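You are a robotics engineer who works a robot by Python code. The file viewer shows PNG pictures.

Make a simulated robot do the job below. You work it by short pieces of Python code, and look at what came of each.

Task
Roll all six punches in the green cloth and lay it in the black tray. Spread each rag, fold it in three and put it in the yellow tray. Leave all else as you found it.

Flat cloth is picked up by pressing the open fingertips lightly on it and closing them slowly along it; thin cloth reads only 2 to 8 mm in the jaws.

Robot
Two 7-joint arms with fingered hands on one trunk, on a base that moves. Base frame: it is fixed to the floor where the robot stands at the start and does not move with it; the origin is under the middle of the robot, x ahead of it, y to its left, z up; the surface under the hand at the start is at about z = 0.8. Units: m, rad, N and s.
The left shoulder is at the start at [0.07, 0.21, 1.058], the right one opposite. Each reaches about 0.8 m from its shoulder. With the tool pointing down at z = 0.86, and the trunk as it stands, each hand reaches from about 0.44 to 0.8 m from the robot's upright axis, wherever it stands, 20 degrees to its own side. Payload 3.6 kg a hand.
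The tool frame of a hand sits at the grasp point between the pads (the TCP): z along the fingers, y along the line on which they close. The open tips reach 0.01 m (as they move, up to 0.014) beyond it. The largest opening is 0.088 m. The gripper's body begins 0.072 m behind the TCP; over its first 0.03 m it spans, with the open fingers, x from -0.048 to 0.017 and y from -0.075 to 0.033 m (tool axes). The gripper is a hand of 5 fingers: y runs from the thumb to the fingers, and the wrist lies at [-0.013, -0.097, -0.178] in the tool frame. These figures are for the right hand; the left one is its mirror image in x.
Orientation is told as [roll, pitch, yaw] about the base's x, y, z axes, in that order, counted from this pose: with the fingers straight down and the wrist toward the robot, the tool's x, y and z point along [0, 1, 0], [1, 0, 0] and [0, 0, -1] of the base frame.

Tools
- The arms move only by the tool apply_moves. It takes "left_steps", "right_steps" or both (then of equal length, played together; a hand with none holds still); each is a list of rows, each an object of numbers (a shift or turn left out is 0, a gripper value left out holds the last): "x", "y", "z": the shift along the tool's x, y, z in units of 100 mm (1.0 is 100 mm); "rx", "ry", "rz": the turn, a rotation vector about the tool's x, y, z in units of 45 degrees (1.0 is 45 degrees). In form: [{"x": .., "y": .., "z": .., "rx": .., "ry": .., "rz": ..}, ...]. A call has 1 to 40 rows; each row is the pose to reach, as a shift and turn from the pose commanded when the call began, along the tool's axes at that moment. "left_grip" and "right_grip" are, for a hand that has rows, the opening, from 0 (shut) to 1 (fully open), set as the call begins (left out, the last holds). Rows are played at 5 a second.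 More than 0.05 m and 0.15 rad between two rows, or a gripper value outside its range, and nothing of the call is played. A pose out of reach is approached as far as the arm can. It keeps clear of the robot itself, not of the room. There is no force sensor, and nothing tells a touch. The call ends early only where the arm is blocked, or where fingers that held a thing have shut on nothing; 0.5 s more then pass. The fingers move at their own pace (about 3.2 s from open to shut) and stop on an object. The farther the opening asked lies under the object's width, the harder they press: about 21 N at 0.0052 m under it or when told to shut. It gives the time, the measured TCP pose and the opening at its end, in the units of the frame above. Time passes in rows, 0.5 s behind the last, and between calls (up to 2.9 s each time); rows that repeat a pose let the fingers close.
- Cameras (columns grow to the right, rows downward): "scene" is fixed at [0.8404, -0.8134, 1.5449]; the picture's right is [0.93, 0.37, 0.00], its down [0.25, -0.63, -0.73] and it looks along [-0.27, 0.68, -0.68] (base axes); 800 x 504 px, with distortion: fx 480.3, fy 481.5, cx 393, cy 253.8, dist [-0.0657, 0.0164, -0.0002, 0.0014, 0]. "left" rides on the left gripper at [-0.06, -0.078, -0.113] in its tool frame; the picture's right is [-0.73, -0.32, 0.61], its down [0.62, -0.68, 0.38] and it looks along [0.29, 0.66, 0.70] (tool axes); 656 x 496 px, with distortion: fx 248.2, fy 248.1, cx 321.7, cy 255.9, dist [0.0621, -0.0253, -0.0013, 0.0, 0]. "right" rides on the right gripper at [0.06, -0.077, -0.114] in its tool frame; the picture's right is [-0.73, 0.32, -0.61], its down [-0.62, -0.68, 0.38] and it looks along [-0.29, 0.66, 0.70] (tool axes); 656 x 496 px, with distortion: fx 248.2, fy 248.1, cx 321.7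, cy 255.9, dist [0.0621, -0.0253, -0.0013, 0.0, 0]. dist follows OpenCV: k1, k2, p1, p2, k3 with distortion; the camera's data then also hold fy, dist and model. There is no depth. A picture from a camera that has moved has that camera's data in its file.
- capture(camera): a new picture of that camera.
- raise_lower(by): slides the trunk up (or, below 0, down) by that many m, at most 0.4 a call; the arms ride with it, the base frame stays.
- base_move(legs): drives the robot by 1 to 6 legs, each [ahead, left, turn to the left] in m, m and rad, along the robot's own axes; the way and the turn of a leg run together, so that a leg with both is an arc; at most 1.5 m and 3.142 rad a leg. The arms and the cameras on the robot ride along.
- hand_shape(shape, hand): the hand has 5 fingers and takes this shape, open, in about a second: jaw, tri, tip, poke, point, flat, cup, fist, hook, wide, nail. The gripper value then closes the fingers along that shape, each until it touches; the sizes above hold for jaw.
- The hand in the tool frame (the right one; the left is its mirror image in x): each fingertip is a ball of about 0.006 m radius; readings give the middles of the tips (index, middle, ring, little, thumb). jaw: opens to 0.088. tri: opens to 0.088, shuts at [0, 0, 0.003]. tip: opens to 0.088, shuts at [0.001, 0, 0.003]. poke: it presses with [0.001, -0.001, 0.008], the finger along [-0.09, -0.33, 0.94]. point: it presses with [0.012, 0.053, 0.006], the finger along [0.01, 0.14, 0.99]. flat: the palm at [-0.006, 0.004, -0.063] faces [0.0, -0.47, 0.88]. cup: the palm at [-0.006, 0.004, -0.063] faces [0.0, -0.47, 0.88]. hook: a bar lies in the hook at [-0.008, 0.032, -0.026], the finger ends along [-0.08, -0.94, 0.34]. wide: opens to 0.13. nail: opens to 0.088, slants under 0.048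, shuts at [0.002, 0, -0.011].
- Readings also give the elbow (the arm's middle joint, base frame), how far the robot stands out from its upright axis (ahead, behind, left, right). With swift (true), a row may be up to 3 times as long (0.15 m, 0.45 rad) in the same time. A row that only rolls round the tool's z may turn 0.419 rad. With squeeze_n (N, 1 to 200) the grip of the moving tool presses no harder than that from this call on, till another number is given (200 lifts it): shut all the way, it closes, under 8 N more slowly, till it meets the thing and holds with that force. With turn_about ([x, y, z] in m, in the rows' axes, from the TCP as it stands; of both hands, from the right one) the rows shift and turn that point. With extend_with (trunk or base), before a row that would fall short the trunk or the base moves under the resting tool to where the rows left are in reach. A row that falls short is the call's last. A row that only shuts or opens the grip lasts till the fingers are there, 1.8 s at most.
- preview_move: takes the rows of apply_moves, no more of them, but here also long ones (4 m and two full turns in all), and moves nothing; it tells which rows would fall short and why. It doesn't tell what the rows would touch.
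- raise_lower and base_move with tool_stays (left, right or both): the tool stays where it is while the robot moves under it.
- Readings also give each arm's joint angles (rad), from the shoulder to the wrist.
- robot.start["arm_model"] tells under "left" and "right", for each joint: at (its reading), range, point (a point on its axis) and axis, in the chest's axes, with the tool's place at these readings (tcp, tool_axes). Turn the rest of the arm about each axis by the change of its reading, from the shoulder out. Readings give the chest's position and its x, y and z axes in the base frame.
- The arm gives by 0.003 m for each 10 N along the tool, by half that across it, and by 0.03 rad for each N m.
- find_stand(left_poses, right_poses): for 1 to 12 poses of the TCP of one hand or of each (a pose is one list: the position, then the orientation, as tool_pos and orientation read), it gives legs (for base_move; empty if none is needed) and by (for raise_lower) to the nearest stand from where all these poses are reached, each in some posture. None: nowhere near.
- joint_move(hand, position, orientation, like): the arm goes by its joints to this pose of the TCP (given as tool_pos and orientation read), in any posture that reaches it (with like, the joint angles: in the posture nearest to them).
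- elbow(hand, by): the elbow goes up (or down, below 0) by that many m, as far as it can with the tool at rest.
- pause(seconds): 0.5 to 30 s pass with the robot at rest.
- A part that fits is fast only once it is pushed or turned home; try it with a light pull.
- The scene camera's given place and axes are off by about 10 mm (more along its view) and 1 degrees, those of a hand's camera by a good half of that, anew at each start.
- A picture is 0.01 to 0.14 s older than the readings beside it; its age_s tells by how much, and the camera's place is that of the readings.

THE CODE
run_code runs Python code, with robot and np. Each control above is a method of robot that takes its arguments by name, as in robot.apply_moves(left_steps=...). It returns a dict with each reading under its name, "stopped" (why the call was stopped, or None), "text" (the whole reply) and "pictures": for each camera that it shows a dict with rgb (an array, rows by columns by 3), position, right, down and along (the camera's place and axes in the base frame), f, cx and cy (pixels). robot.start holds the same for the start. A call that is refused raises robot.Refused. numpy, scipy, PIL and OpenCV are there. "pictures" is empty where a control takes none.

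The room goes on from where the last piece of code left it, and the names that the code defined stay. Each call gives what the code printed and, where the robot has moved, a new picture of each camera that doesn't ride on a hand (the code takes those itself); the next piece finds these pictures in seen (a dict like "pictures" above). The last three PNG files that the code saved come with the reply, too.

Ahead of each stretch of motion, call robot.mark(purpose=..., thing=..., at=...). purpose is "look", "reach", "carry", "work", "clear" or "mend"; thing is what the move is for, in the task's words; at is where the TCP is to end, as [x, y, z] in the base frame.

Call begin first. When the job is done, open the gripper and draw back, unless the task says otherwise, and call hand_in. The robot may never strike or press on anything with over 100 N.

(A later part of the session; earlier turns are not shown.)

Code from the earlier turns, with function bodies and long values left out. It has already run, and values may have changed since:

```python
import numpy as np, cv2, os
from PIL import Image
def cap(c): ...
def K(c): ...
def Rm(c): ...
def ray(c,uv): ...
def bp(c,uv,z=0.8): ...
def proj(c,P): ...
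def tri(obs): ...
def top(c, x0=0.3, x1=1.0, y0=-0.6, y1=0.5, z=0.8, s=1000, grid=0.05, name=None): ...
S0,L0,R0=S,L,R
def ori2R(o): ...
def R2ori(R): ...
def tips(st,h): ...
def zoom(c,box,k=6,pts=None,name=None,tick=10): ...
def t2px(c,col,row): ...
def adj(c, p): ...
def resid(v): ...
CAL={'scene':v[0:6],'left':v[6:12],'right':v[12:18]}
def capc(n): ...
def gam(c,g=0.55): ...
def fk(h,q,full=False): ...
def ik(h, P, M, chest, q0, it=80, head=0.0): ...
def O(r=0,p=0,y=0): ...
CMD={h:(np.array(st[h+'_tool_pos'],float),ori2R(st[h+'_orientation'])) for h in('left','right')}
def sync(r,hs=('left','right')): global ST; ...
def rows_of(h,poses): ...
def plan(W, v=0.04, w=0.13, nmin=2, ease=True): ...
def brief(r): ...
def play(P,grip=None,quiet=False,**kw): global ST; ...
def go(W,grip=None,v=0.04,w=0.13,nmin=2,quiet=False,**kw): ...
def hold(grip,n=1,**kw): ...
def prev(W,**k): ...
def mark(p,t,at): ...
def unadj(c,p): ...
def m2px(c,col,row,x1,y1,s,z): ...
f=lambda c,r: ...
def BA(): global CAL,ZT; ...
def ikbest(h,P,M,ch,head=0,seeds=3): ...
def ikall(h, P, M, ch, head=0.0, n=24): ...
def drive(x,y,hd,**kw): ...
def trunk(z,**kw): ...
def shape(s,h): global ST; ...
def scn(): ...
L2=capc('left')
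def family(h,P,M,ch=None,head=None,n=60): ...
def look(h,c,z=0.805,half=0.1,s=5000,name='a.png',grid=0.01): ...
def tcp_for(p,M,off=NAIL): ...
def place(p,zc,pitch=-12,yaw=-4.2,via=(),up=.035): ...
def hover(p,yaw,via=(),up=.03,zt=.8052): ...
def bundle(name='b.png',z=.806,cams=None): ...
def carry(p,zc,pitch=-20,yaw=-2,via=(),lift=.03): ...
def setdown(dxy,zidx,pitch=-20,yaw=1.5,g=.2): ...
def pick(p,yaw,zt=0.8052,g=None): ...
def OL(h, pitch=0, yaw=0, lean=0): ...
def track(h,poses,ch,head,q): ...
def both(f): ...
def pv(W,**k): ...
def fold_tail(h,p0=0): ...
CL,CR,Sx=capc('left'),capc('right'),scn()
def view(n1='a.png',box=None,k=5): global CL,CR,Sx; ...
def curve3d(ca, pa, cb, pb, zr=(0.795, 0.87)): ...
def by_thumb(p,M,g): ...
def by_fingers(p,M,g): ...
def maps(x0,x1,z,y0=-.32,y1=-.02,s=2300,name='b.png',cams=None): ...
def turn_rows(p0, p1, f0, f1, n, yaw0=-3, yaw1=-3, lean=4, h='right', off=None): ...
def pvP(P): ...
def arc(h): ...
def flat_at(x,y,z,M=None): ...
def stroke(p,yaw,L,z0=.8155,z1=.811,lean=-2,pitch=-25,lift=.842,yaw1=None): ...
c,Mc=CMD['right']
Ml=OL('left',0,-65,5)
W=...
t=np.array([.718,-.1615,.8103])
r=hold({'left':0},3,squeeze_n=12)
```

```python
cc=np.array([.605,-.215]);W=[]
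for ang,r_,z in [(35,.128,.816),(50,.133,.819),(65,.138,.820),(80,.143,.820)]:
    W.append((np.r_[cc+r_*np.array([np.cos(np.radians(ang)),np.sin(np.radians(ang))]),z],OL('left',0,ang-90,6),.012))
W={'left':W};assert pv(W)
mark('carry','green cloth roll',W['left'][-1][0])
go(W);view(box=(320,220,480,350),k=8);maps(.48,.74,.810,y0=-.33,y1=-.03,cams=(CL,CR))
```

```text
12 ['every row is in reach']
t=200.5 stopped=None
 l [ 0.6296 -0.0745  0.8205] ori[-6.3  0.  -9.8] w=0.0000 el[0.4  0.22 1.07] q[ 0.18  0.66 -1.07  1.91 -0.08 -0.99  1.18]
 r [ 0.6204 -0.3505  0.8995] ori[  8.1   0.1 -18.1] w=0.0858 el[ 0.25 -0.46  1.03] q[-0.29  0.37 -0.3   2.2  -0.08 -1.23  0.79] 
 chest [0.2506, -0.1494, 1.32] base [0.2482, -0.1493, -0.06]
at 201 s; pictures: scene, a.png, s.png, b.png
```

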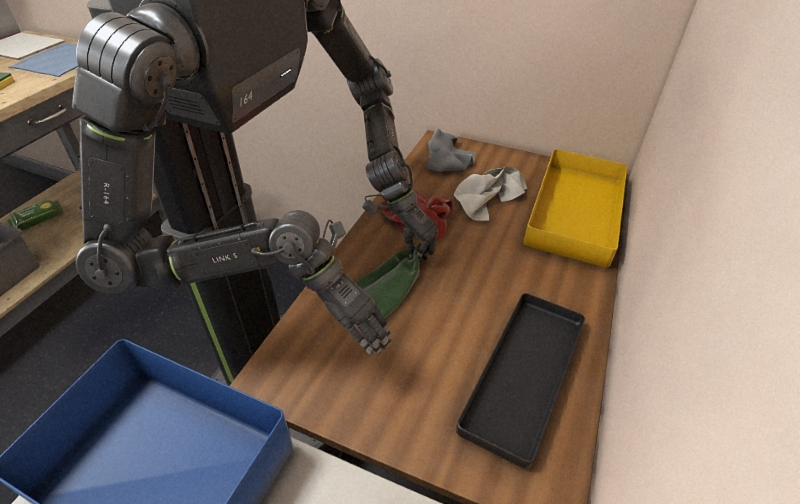

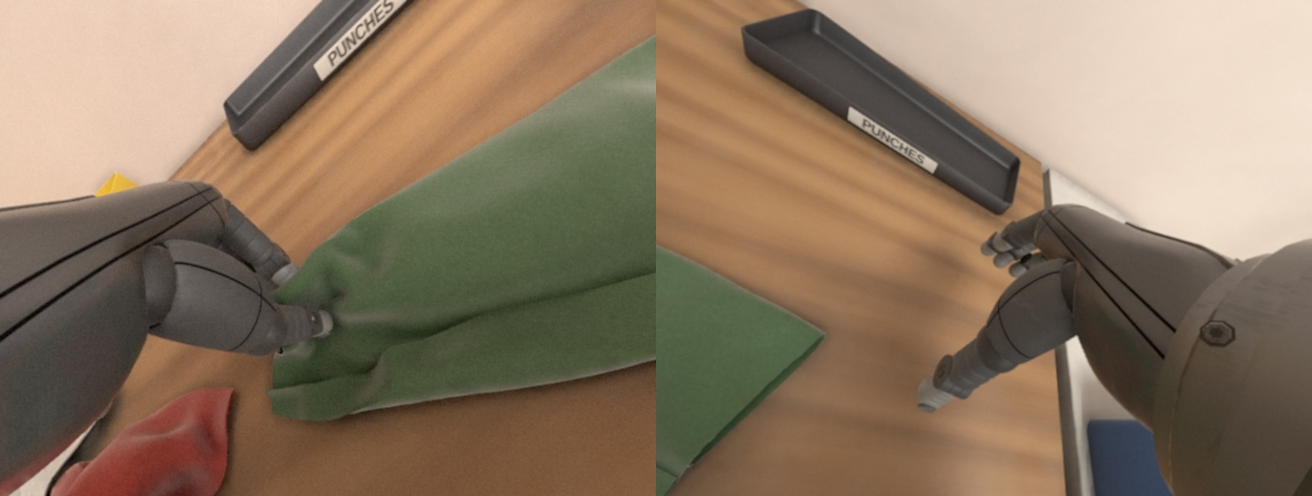

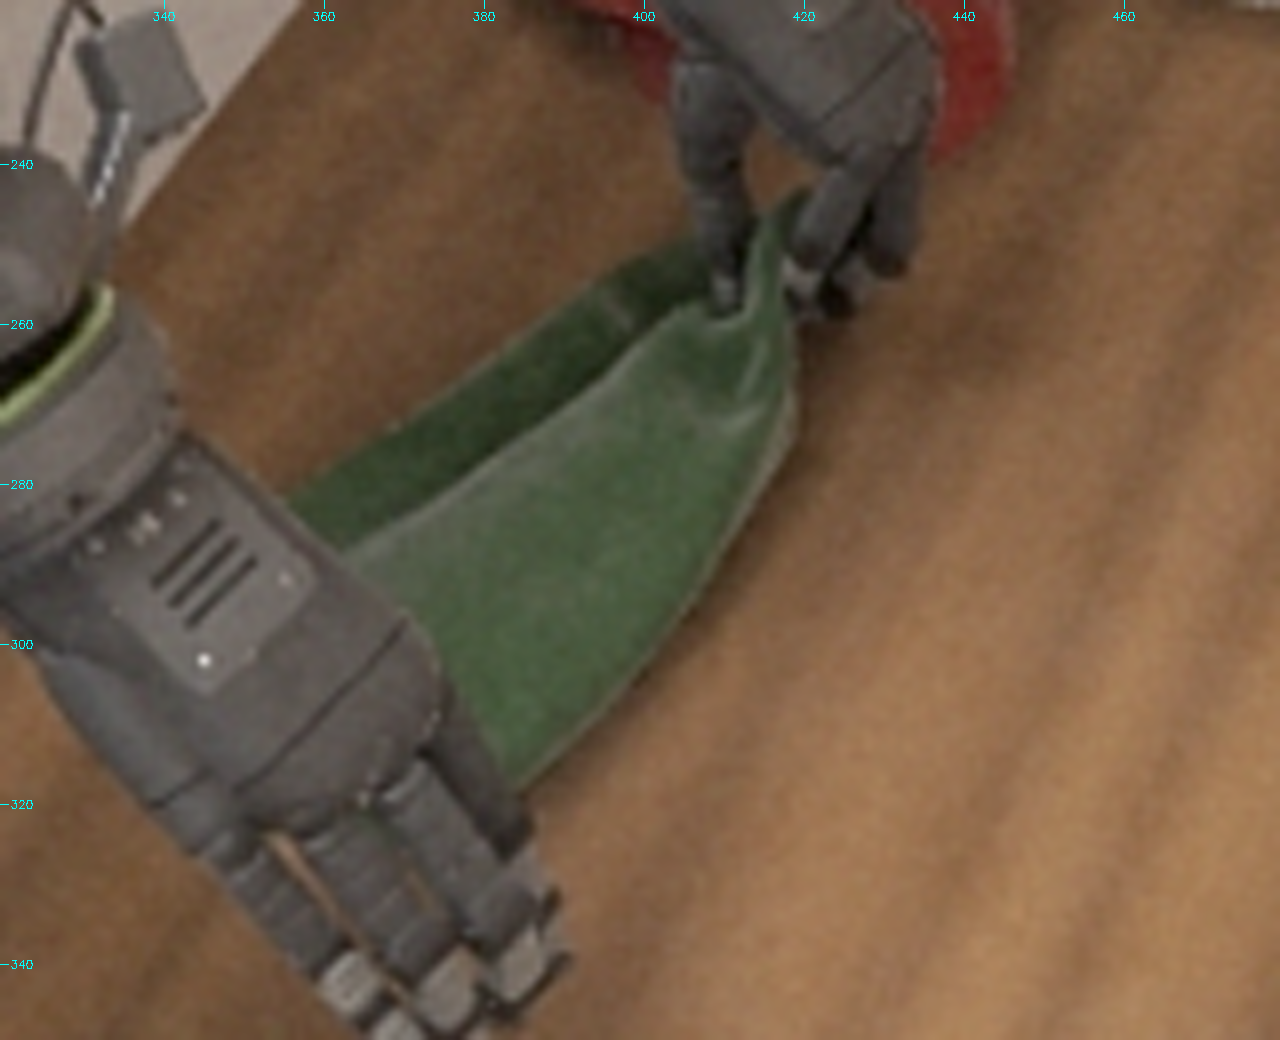

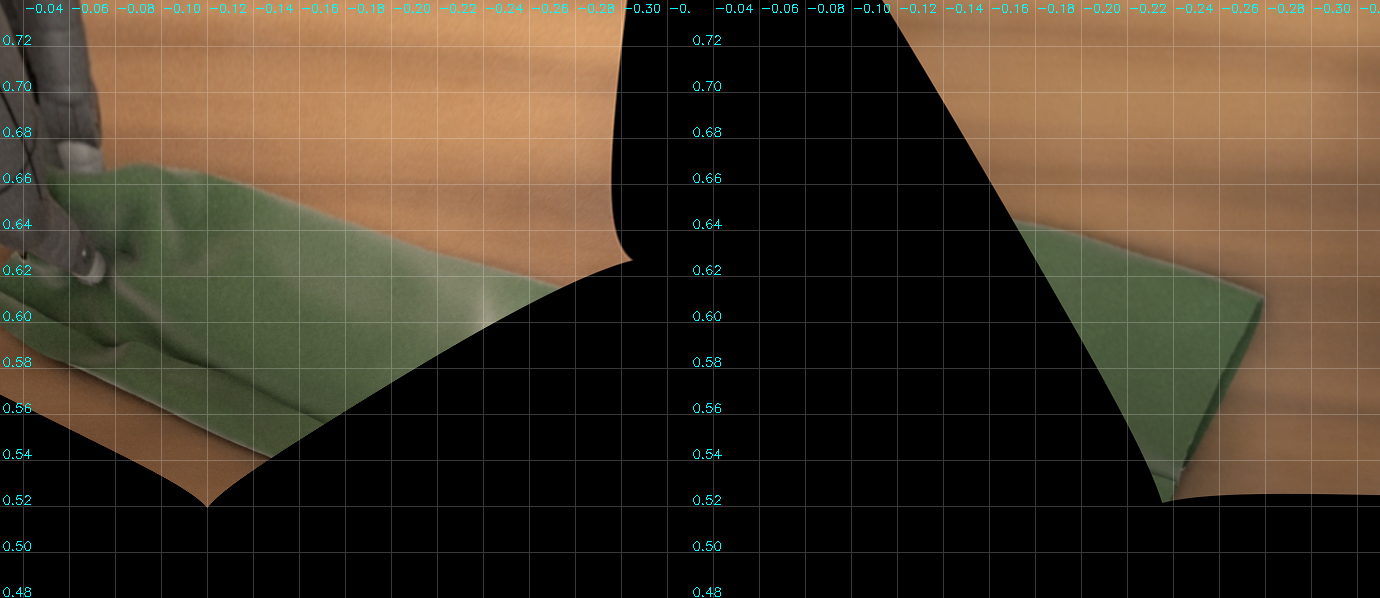

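```python
Mr=OL('right',0,-23,5);t=np.array([.5805,-.2405,.8103])
W={'right':[((.59,-.26,.86),Mr),(t+[0,0,.016],Mr,.025),(t,Mr,.008)]};assert pv(W)
mark('reach','green cloth roll',t)
r=go(W,{'right':1},quiet=True);print(tips(r,'right'),r['right_tool_pos']);C1=capc('right')
r=hold({'right':0},3,squeeze_n=12);print(r['right_fingertips'])
view(box=(320,220,480,350),k=8);Image.fromarray(C1['rgb']).save('b.png')
```

```text
8 ['every row is in reach']
[[ 0.6289 -0.2554  0.8092]
 [ 0.6235 -0.2679  0.8073]
 [ 0.6181 -0.2815  0.8087]
 [ 0.6112 -0.2939  0.8247]
 [ 0.5339 -0.2198  0.8105]] [0.581, -0.2405, 0.8107]
t=209.0 stopped=None
 l [ 0.6291 -0.0741  0.82  ] ori[-6.2  0.1 -9.8] w=0.0000 el[0.4  0.22 1.07] q[ 0.18  0.66 -1.07  1.91 -0.08 -0.99  1.18]
 r [ 0.5806 -0.2406  0.8111] ori[  5.1   0.2 -22.9] w=0.0000 el[ 0.24 -0.39  1.02] q[-0.31  0.14 -0.61  1.89 -0.58 -1.14  1.11] 
 chest [0.2502, -0.1487, 1.3201] base [0.2482, -0.1493, -0.06]
[[0.0062, 0.0065, 0.0042], [-0.0092, 0.0028, 0.0035], [-0.0233, -0.0008, -0.0004], [-0.0363, -0.0002, -0.0098], [0.0003, -0.0085, 0.0028]]
at 209 s; pictures: scene, a.png, s.png, b.png
```

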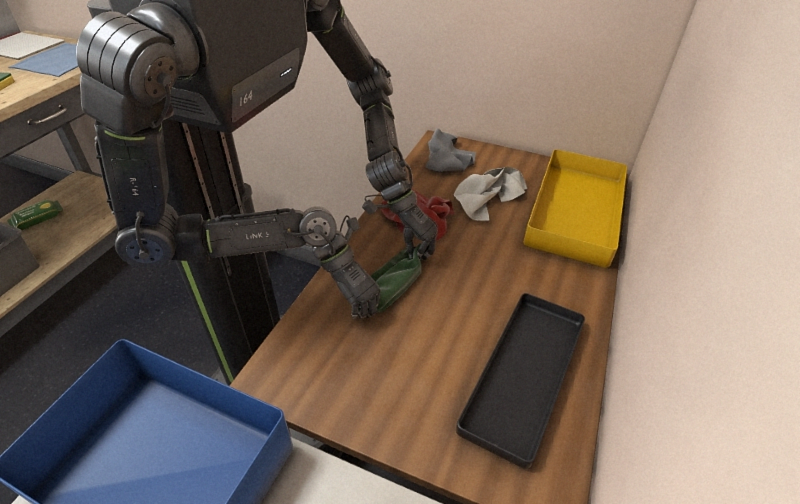

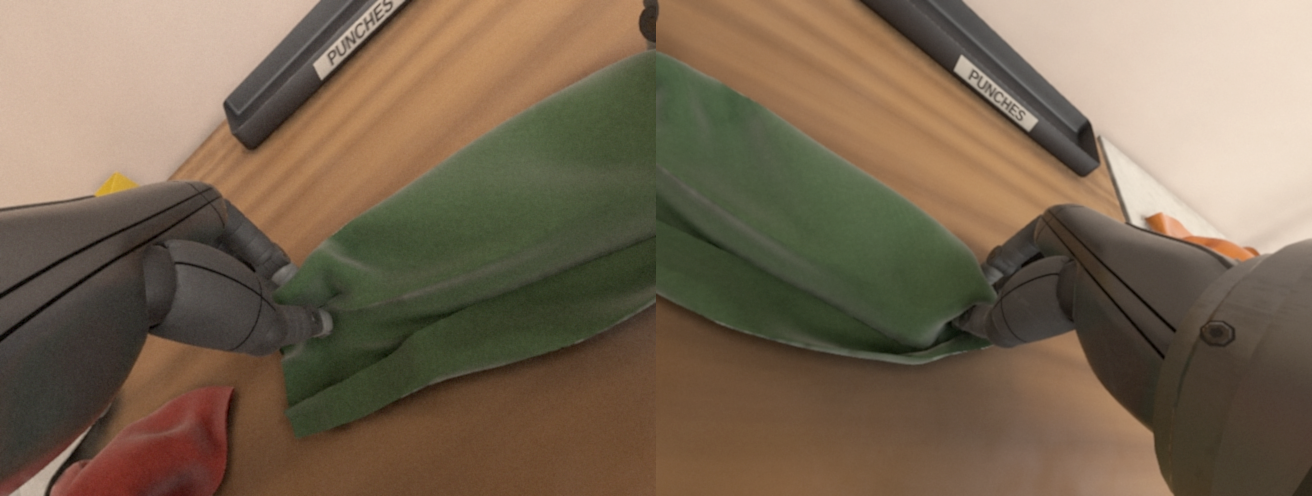

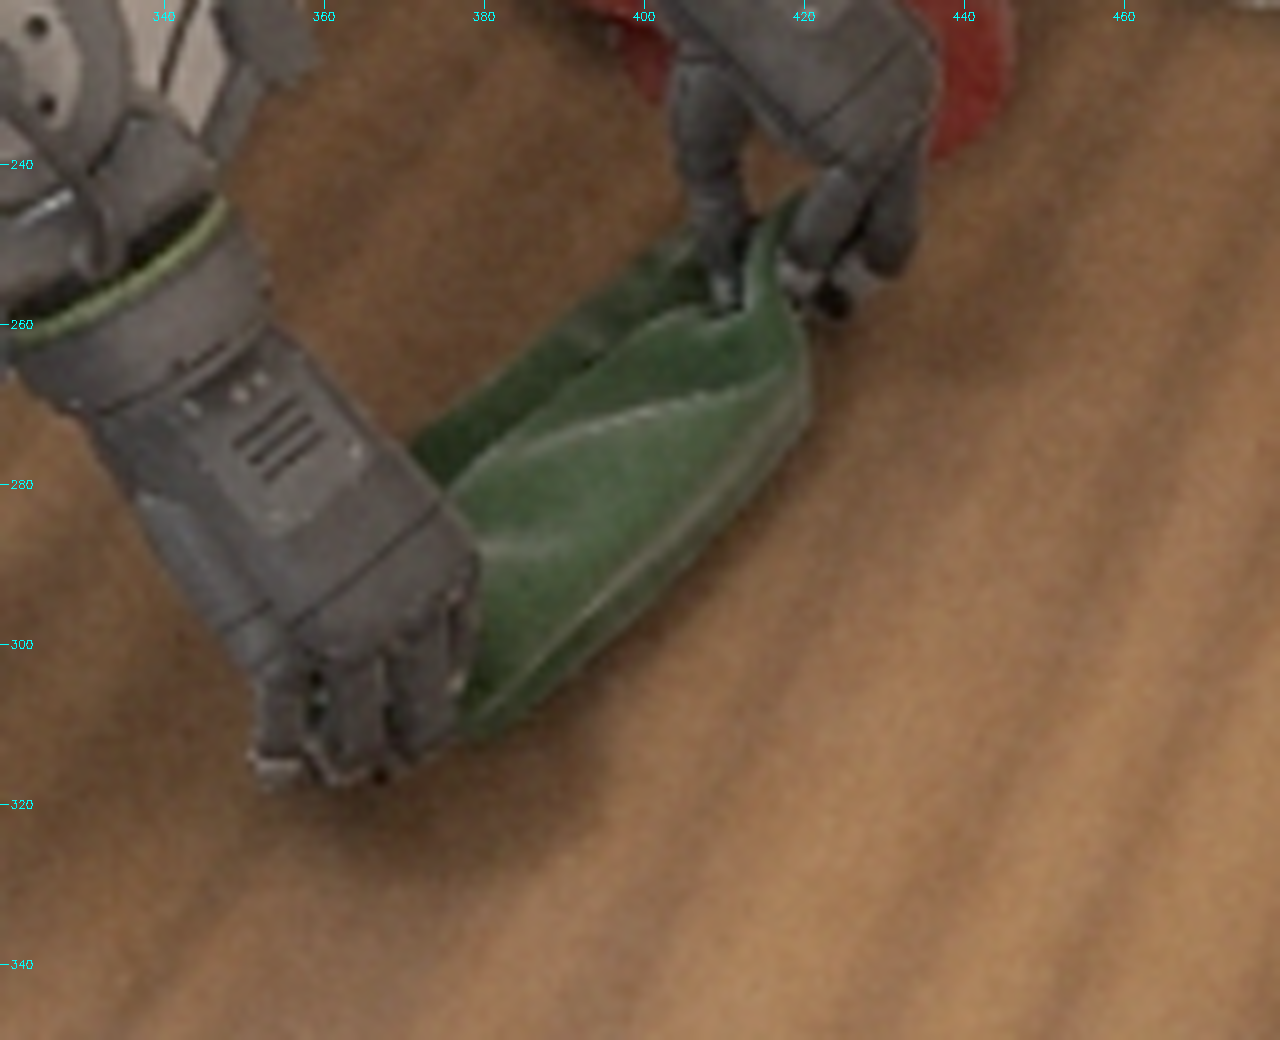

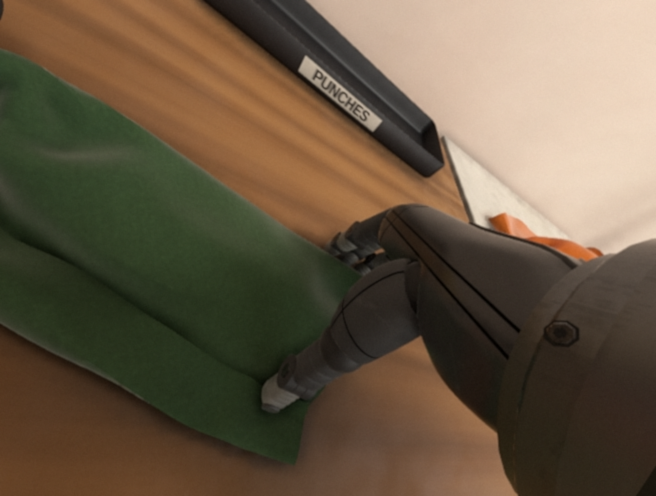

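```python
def pair(c,z,yaw,pitch=0,sep=.172,lean=7,v=.02,dz=0):
    a=np.array([-np.sin(np.radians(yaw)),np.cos(np.radians(yaw)),0]);c=np.array([c[0],c[1],z])
    return {'left':(c+a*sep/2+[0,0,dz],OL('left',pitch,yaw,lean),v),'right':(c-a*sep/2-[0,0,dz],OL('right',pitch,yaw,lean),v)}
def pairs(*ps): return {h:[p[h] for p in ps] for h in('left','right')}
mark('carry','green cloth roll',(.90,-.36,.84))
W=pairs(pair((.608,-.160),.835,-15,v=.007),pair((.615,-.163),.868,-12,sep=.170,v=.008));assert pv(W)
r=go(W);print(r['left_fingertips'],r['right_fingertips']);view(box=(320,200,480,350),k=8)
```

```text
10 ['every row is in reach']
t=211.8 stopped=None
 l [ 0.6326 -0.0801  0.8678] ori[ -7.3   0.2 -12. ] w=0.0000 el[0.41 0.23 1.08] q[ 0.23  0.71 -1.05  2.06  0.03 -1.08  1.12]
 r [ 0.5978 -0.2463  0.8673] ori[  7.2   0.1 -12.3] w=0.0000 el[ 0.26 -0.43  1.02] q[-0.23  0.28 -0.62  2.09 -0.33 -1.23  0.93] 
 chest [0.2513, -0.149, 1.3201] base [0.2482, -0.1493, -0.06]
[[-0.0022, 0.002, 0.0032], [0.0098, 0.0031, 0.0034], [0.0229, -0.0008, 0.0008], [0.0357, 0.0008, -0.01], [0.002, -0.01, 0.003]] [[0.0062, 0.0065, 0.0042], [-0.0098, 0.002, 0.003], [-0.0233, -0.0008, -0.0004], [-0.0363, -0.0002, -0.0098], [0.0003, -0.0072, 0.0016]]
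at 212 s; pictures: scene, a.png, s.png
```

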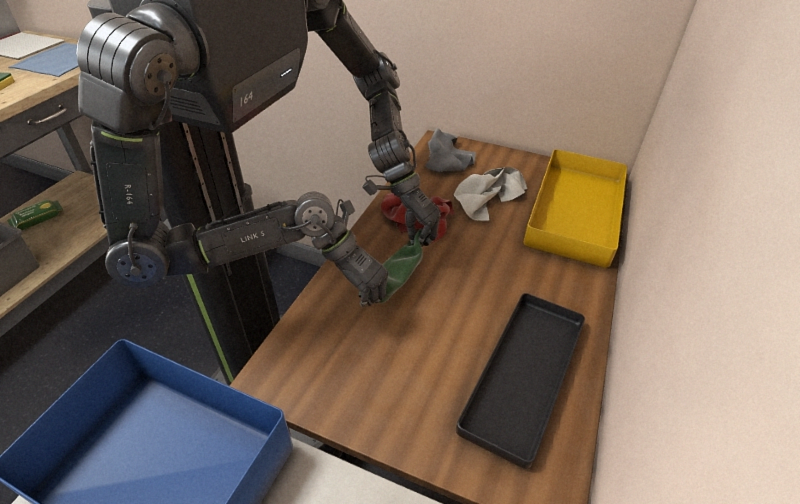

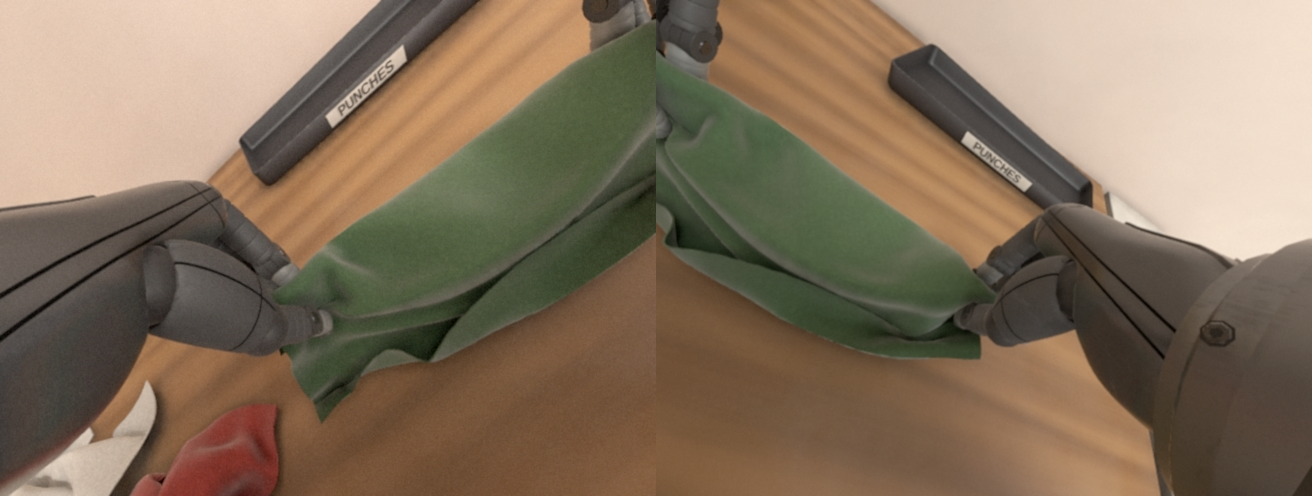

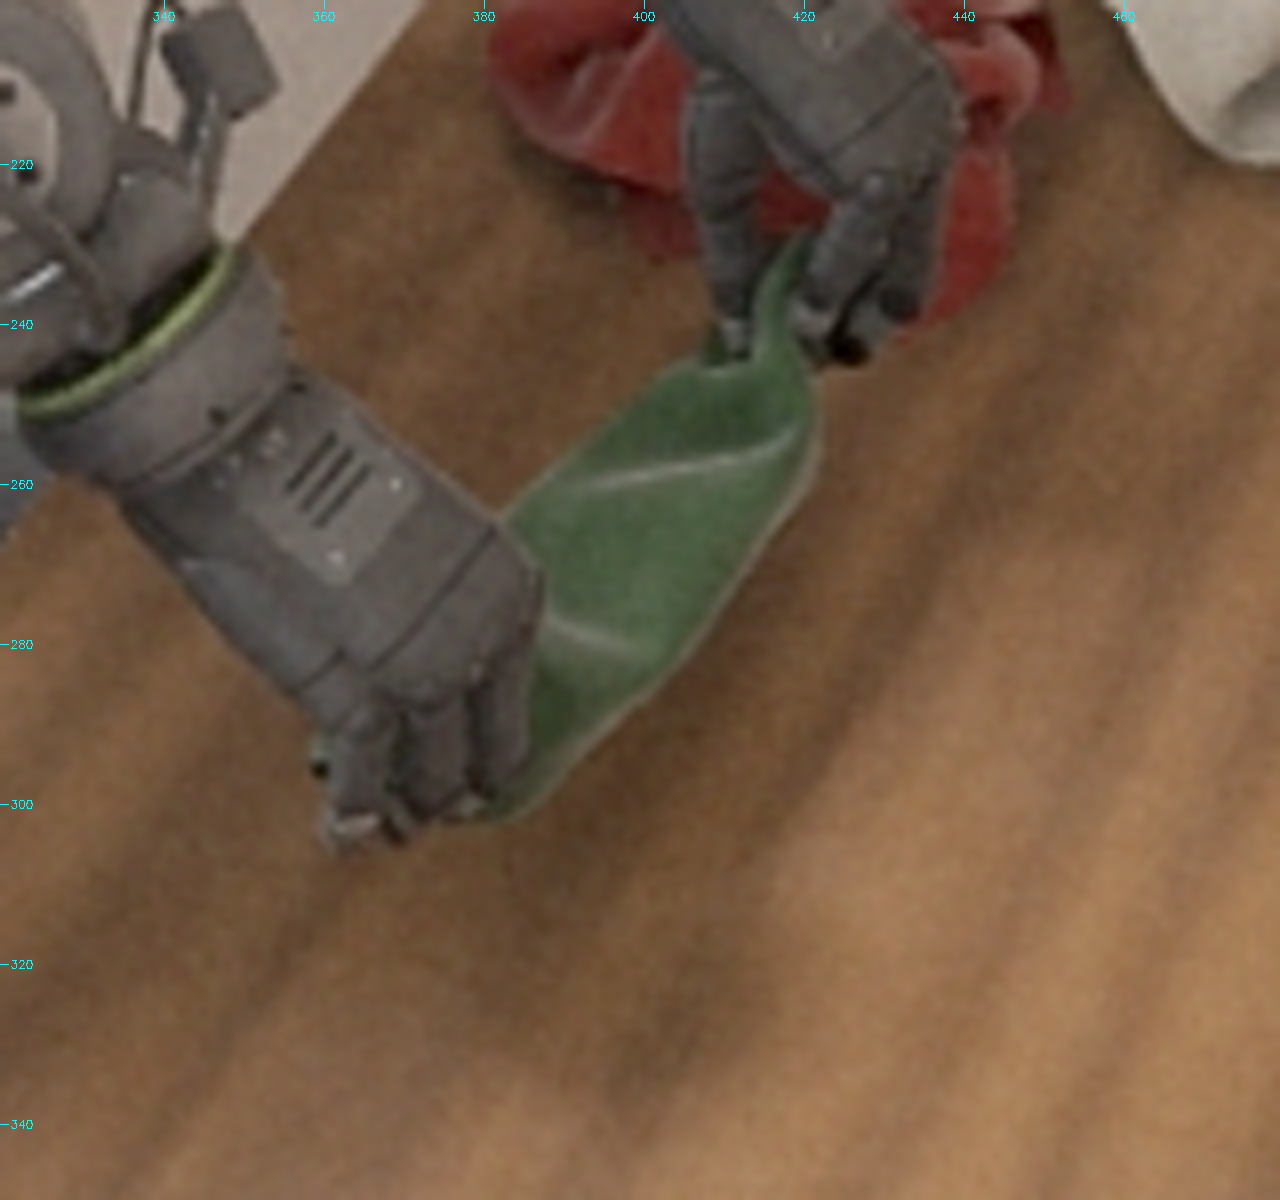

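```python
print(curve3d(CR,[(60,268),(94,290),(160,325),(220,352)],CL,[(321,422),(357,380),(400,365),(430,362),(500,335),(570,297),(655,255)],zr=(.79,.88)))
print('front sil',[np.round(bp(Sx,(402,284),z),3) for z in(.83,.84,.85,.86)])
# tray corners from the first scene picture and the left picture of stand 2
Sa=adj(S0,CAL['scene'])
top(gam(Sa,.6),.78,1.04,-.48,-.06,z=.822,s=3000,grid=.02,name='a.png');top(gam(L2,.6),.78,1.04,-.48,-.06,z=.822,s=3000,grid=.02,name='b.png');
```

```text
[[ 0.5964 -0.1053  0.79    9.5248]
 [ 0.5901 -0.1273  0.79   11.8336]
 [ 0.5737 -0.1732  0.8207 16.2488]
 [ 0.5753 -0.2143  0.79   26.7259]]
front sil [array([ 0.631, -0.171,  0.83 ]), array([ 0.634, -0.18 ,  0.84 ]), array([ 0.637, -0.189,  0.85 ]), array([ 0.64 , -0.198,  0.86 ])]
at 212 s; pictures: a.png, b.png
```

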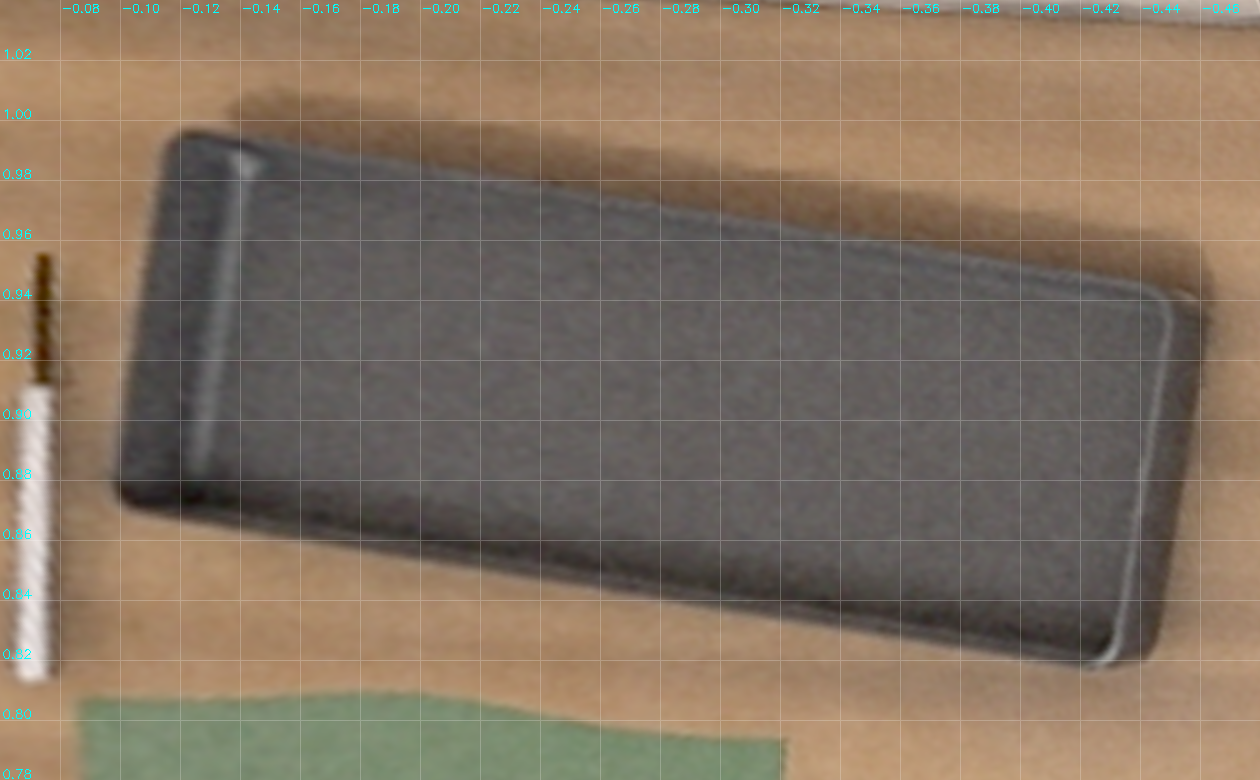

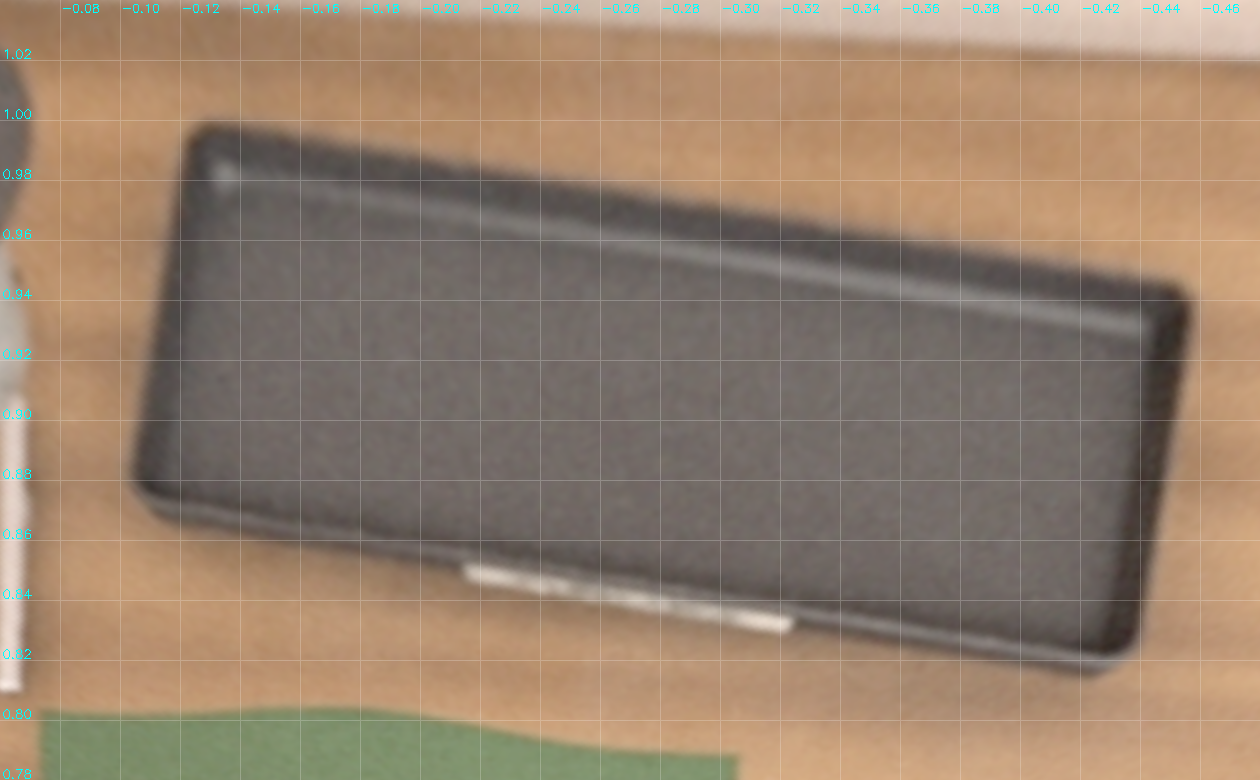

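```python
r=drive(.375,-.155,-3)
TC=np.array([.908,-.279]);tn=np.array([np.cos(np.radians(9.3)),-np.sin(np.radians(9.3))])
W=pairs(pair((.79,-.21),.897,-10,-10,sep=.17,v=.025),pair(TC+tn*.038,.893,-9.3,-26,sep=.17,v=.025))
W2=pairs(pair(TC+tn*.034,.853,-9.3,-28,sep=.17,v=.008),pair(TC-tn*.012,.838,-9.3,-28,sep=.17,v=.008),pair(TC-tn*.014,.826,-9.3,-15,sep=.17,v=.008))
ok=pv({h:W[h]+W2[h] for h in W});view(box=(380,200,560,360),k=7)
```

```text
t=213.9 stopped=None
 l [ 0.7579 -0.082   0.8675] ori[ -7.    0.1 -11.4] w=0.0000 el[0.54 0.23 1.08] q[ 0.22  0.71 -1.05  2.06  0.03 -1.09  1.12]
 r [ 0.725  -0.2488  0.8679] ori[  7.2   0.1 -11.8] w=0.0000 el[ 0.39 -0.44  1.02] q[-0.23  0.28 -0.63  2.09 -0.33 -1.23  0.93] 
 chest [0.3775, -0.1545, 1.3201] base [0.3738, -0.1553, -0.047]
24 ['every row is in reach']
at 214 s; pictures: scene, a.png, s.png
```

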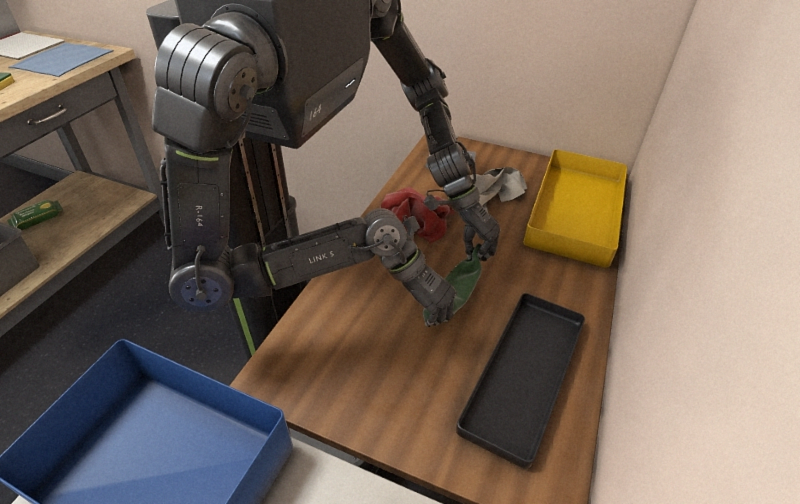

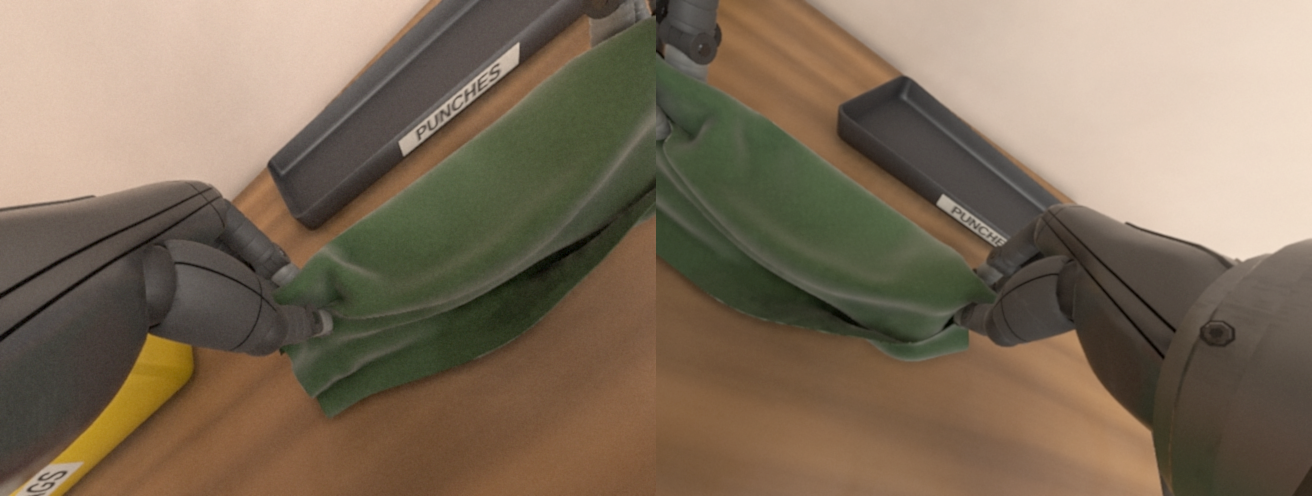

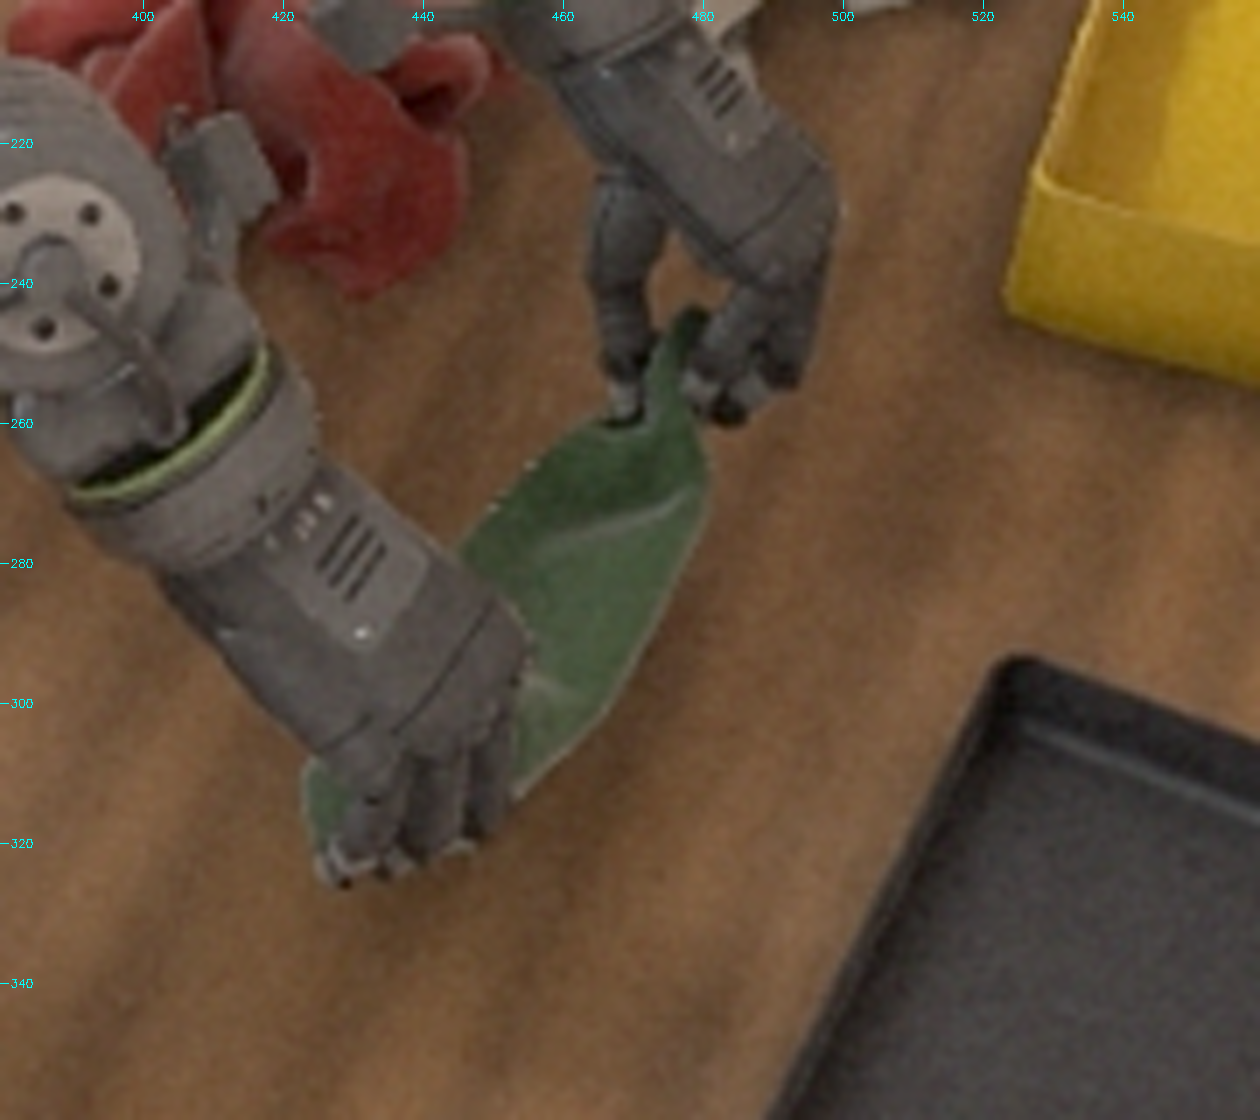

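```python
W=pairs(pair((.775,-.19),.905,-10,-8,sep=.17,v=.02),pair(TC+tn*.035,.908,-9.3,-22,sep=.17,v=.025),pair(TC+tn*.055,.872,-9.3,-26,sep=.17,v=.012))
assert pv(W)
go(W);view(box=(420,240,600,420),k=6)
```

```text
16 ['every row is in reach']
t=219.2 stopped=None
 l [ 0.9769 -0.2057  0.871 ] ori[ -6.8 -25.9  -9.6] w=0.0000 el[0.62 0.06 1.06] q[ 0.51  0.13 -0.98  1.18 -0.5  -0.62  1.3 ]
 r [ 0.9491 -0.3726  0.8723] ori[  7.2 -25.9  -9.3] w=0.0000 el[ 0.5  -0.46  1.03] q[ 0.15  0.33 -0.42  1.5  -0.32 -0.54  0.92] 
 chest [0.3804, -0.156, 1.3201] base [0.3738, -0.1553, -0.047]
at 219 s; pictures: scene, a.png, s.png
```

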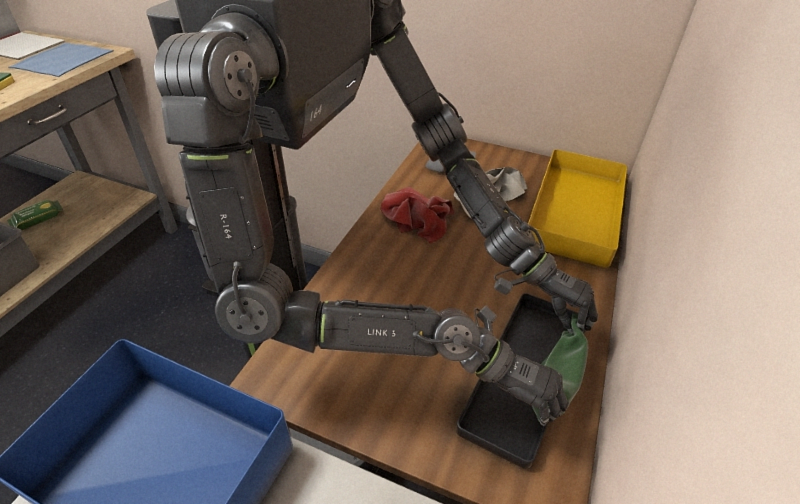

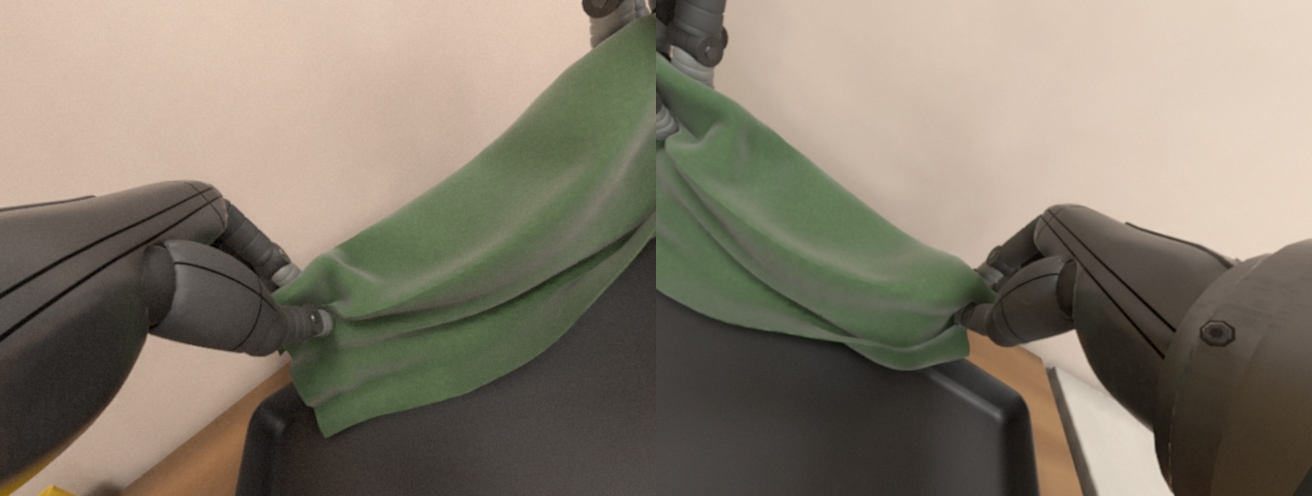

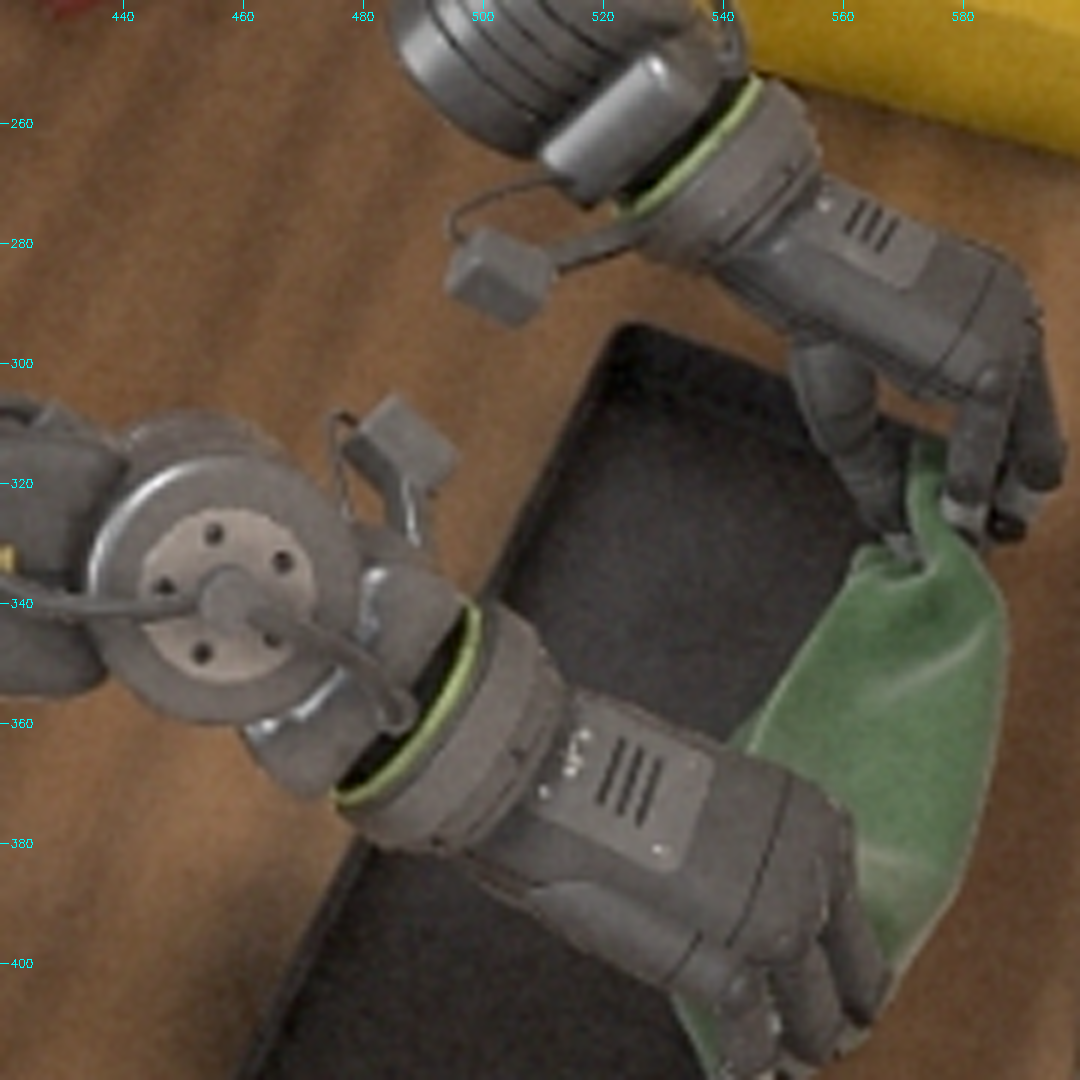

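```python
W=pairs(pair(TC+tn*.035,.855,-9.3,-28,sep=.17,v=.007),pair(TC+tn*.005,.843,-9.3,-30,sep=.17,v=.007),pair(TC-tn*.014,.834,-9.3,-27,sep=.17,v=.007))
assert pv(W)
go(W);view(box=(420,240,600,450),k=5)
```

```text
13 ['every row is in reach']
t=222.2 stopped=None
 l [ 0.9087 -0.1936  0.8333] ori[ -6.9 -27.1  -9.5] w=0.0000 el[0.57 0.08 1.03] q[ 0.31  0.19 -0.97  1.31 -0.74 -0.64  1.44]
 r [ 0.8808 -0.3609  0.8347] ori[  7.2 -27.2  -9.3] w=0.0000 el[ 0.44 -0.44  1.02] q[-0.08  0.26 -0.33  1.58 -0.56 -0.42  1.01] 
 chest [0.3792, -0.1558, 1.3205] base [0.3738, -0.1553, -0.047]
at 222 s; pictures: scene, a.png, s.png
```

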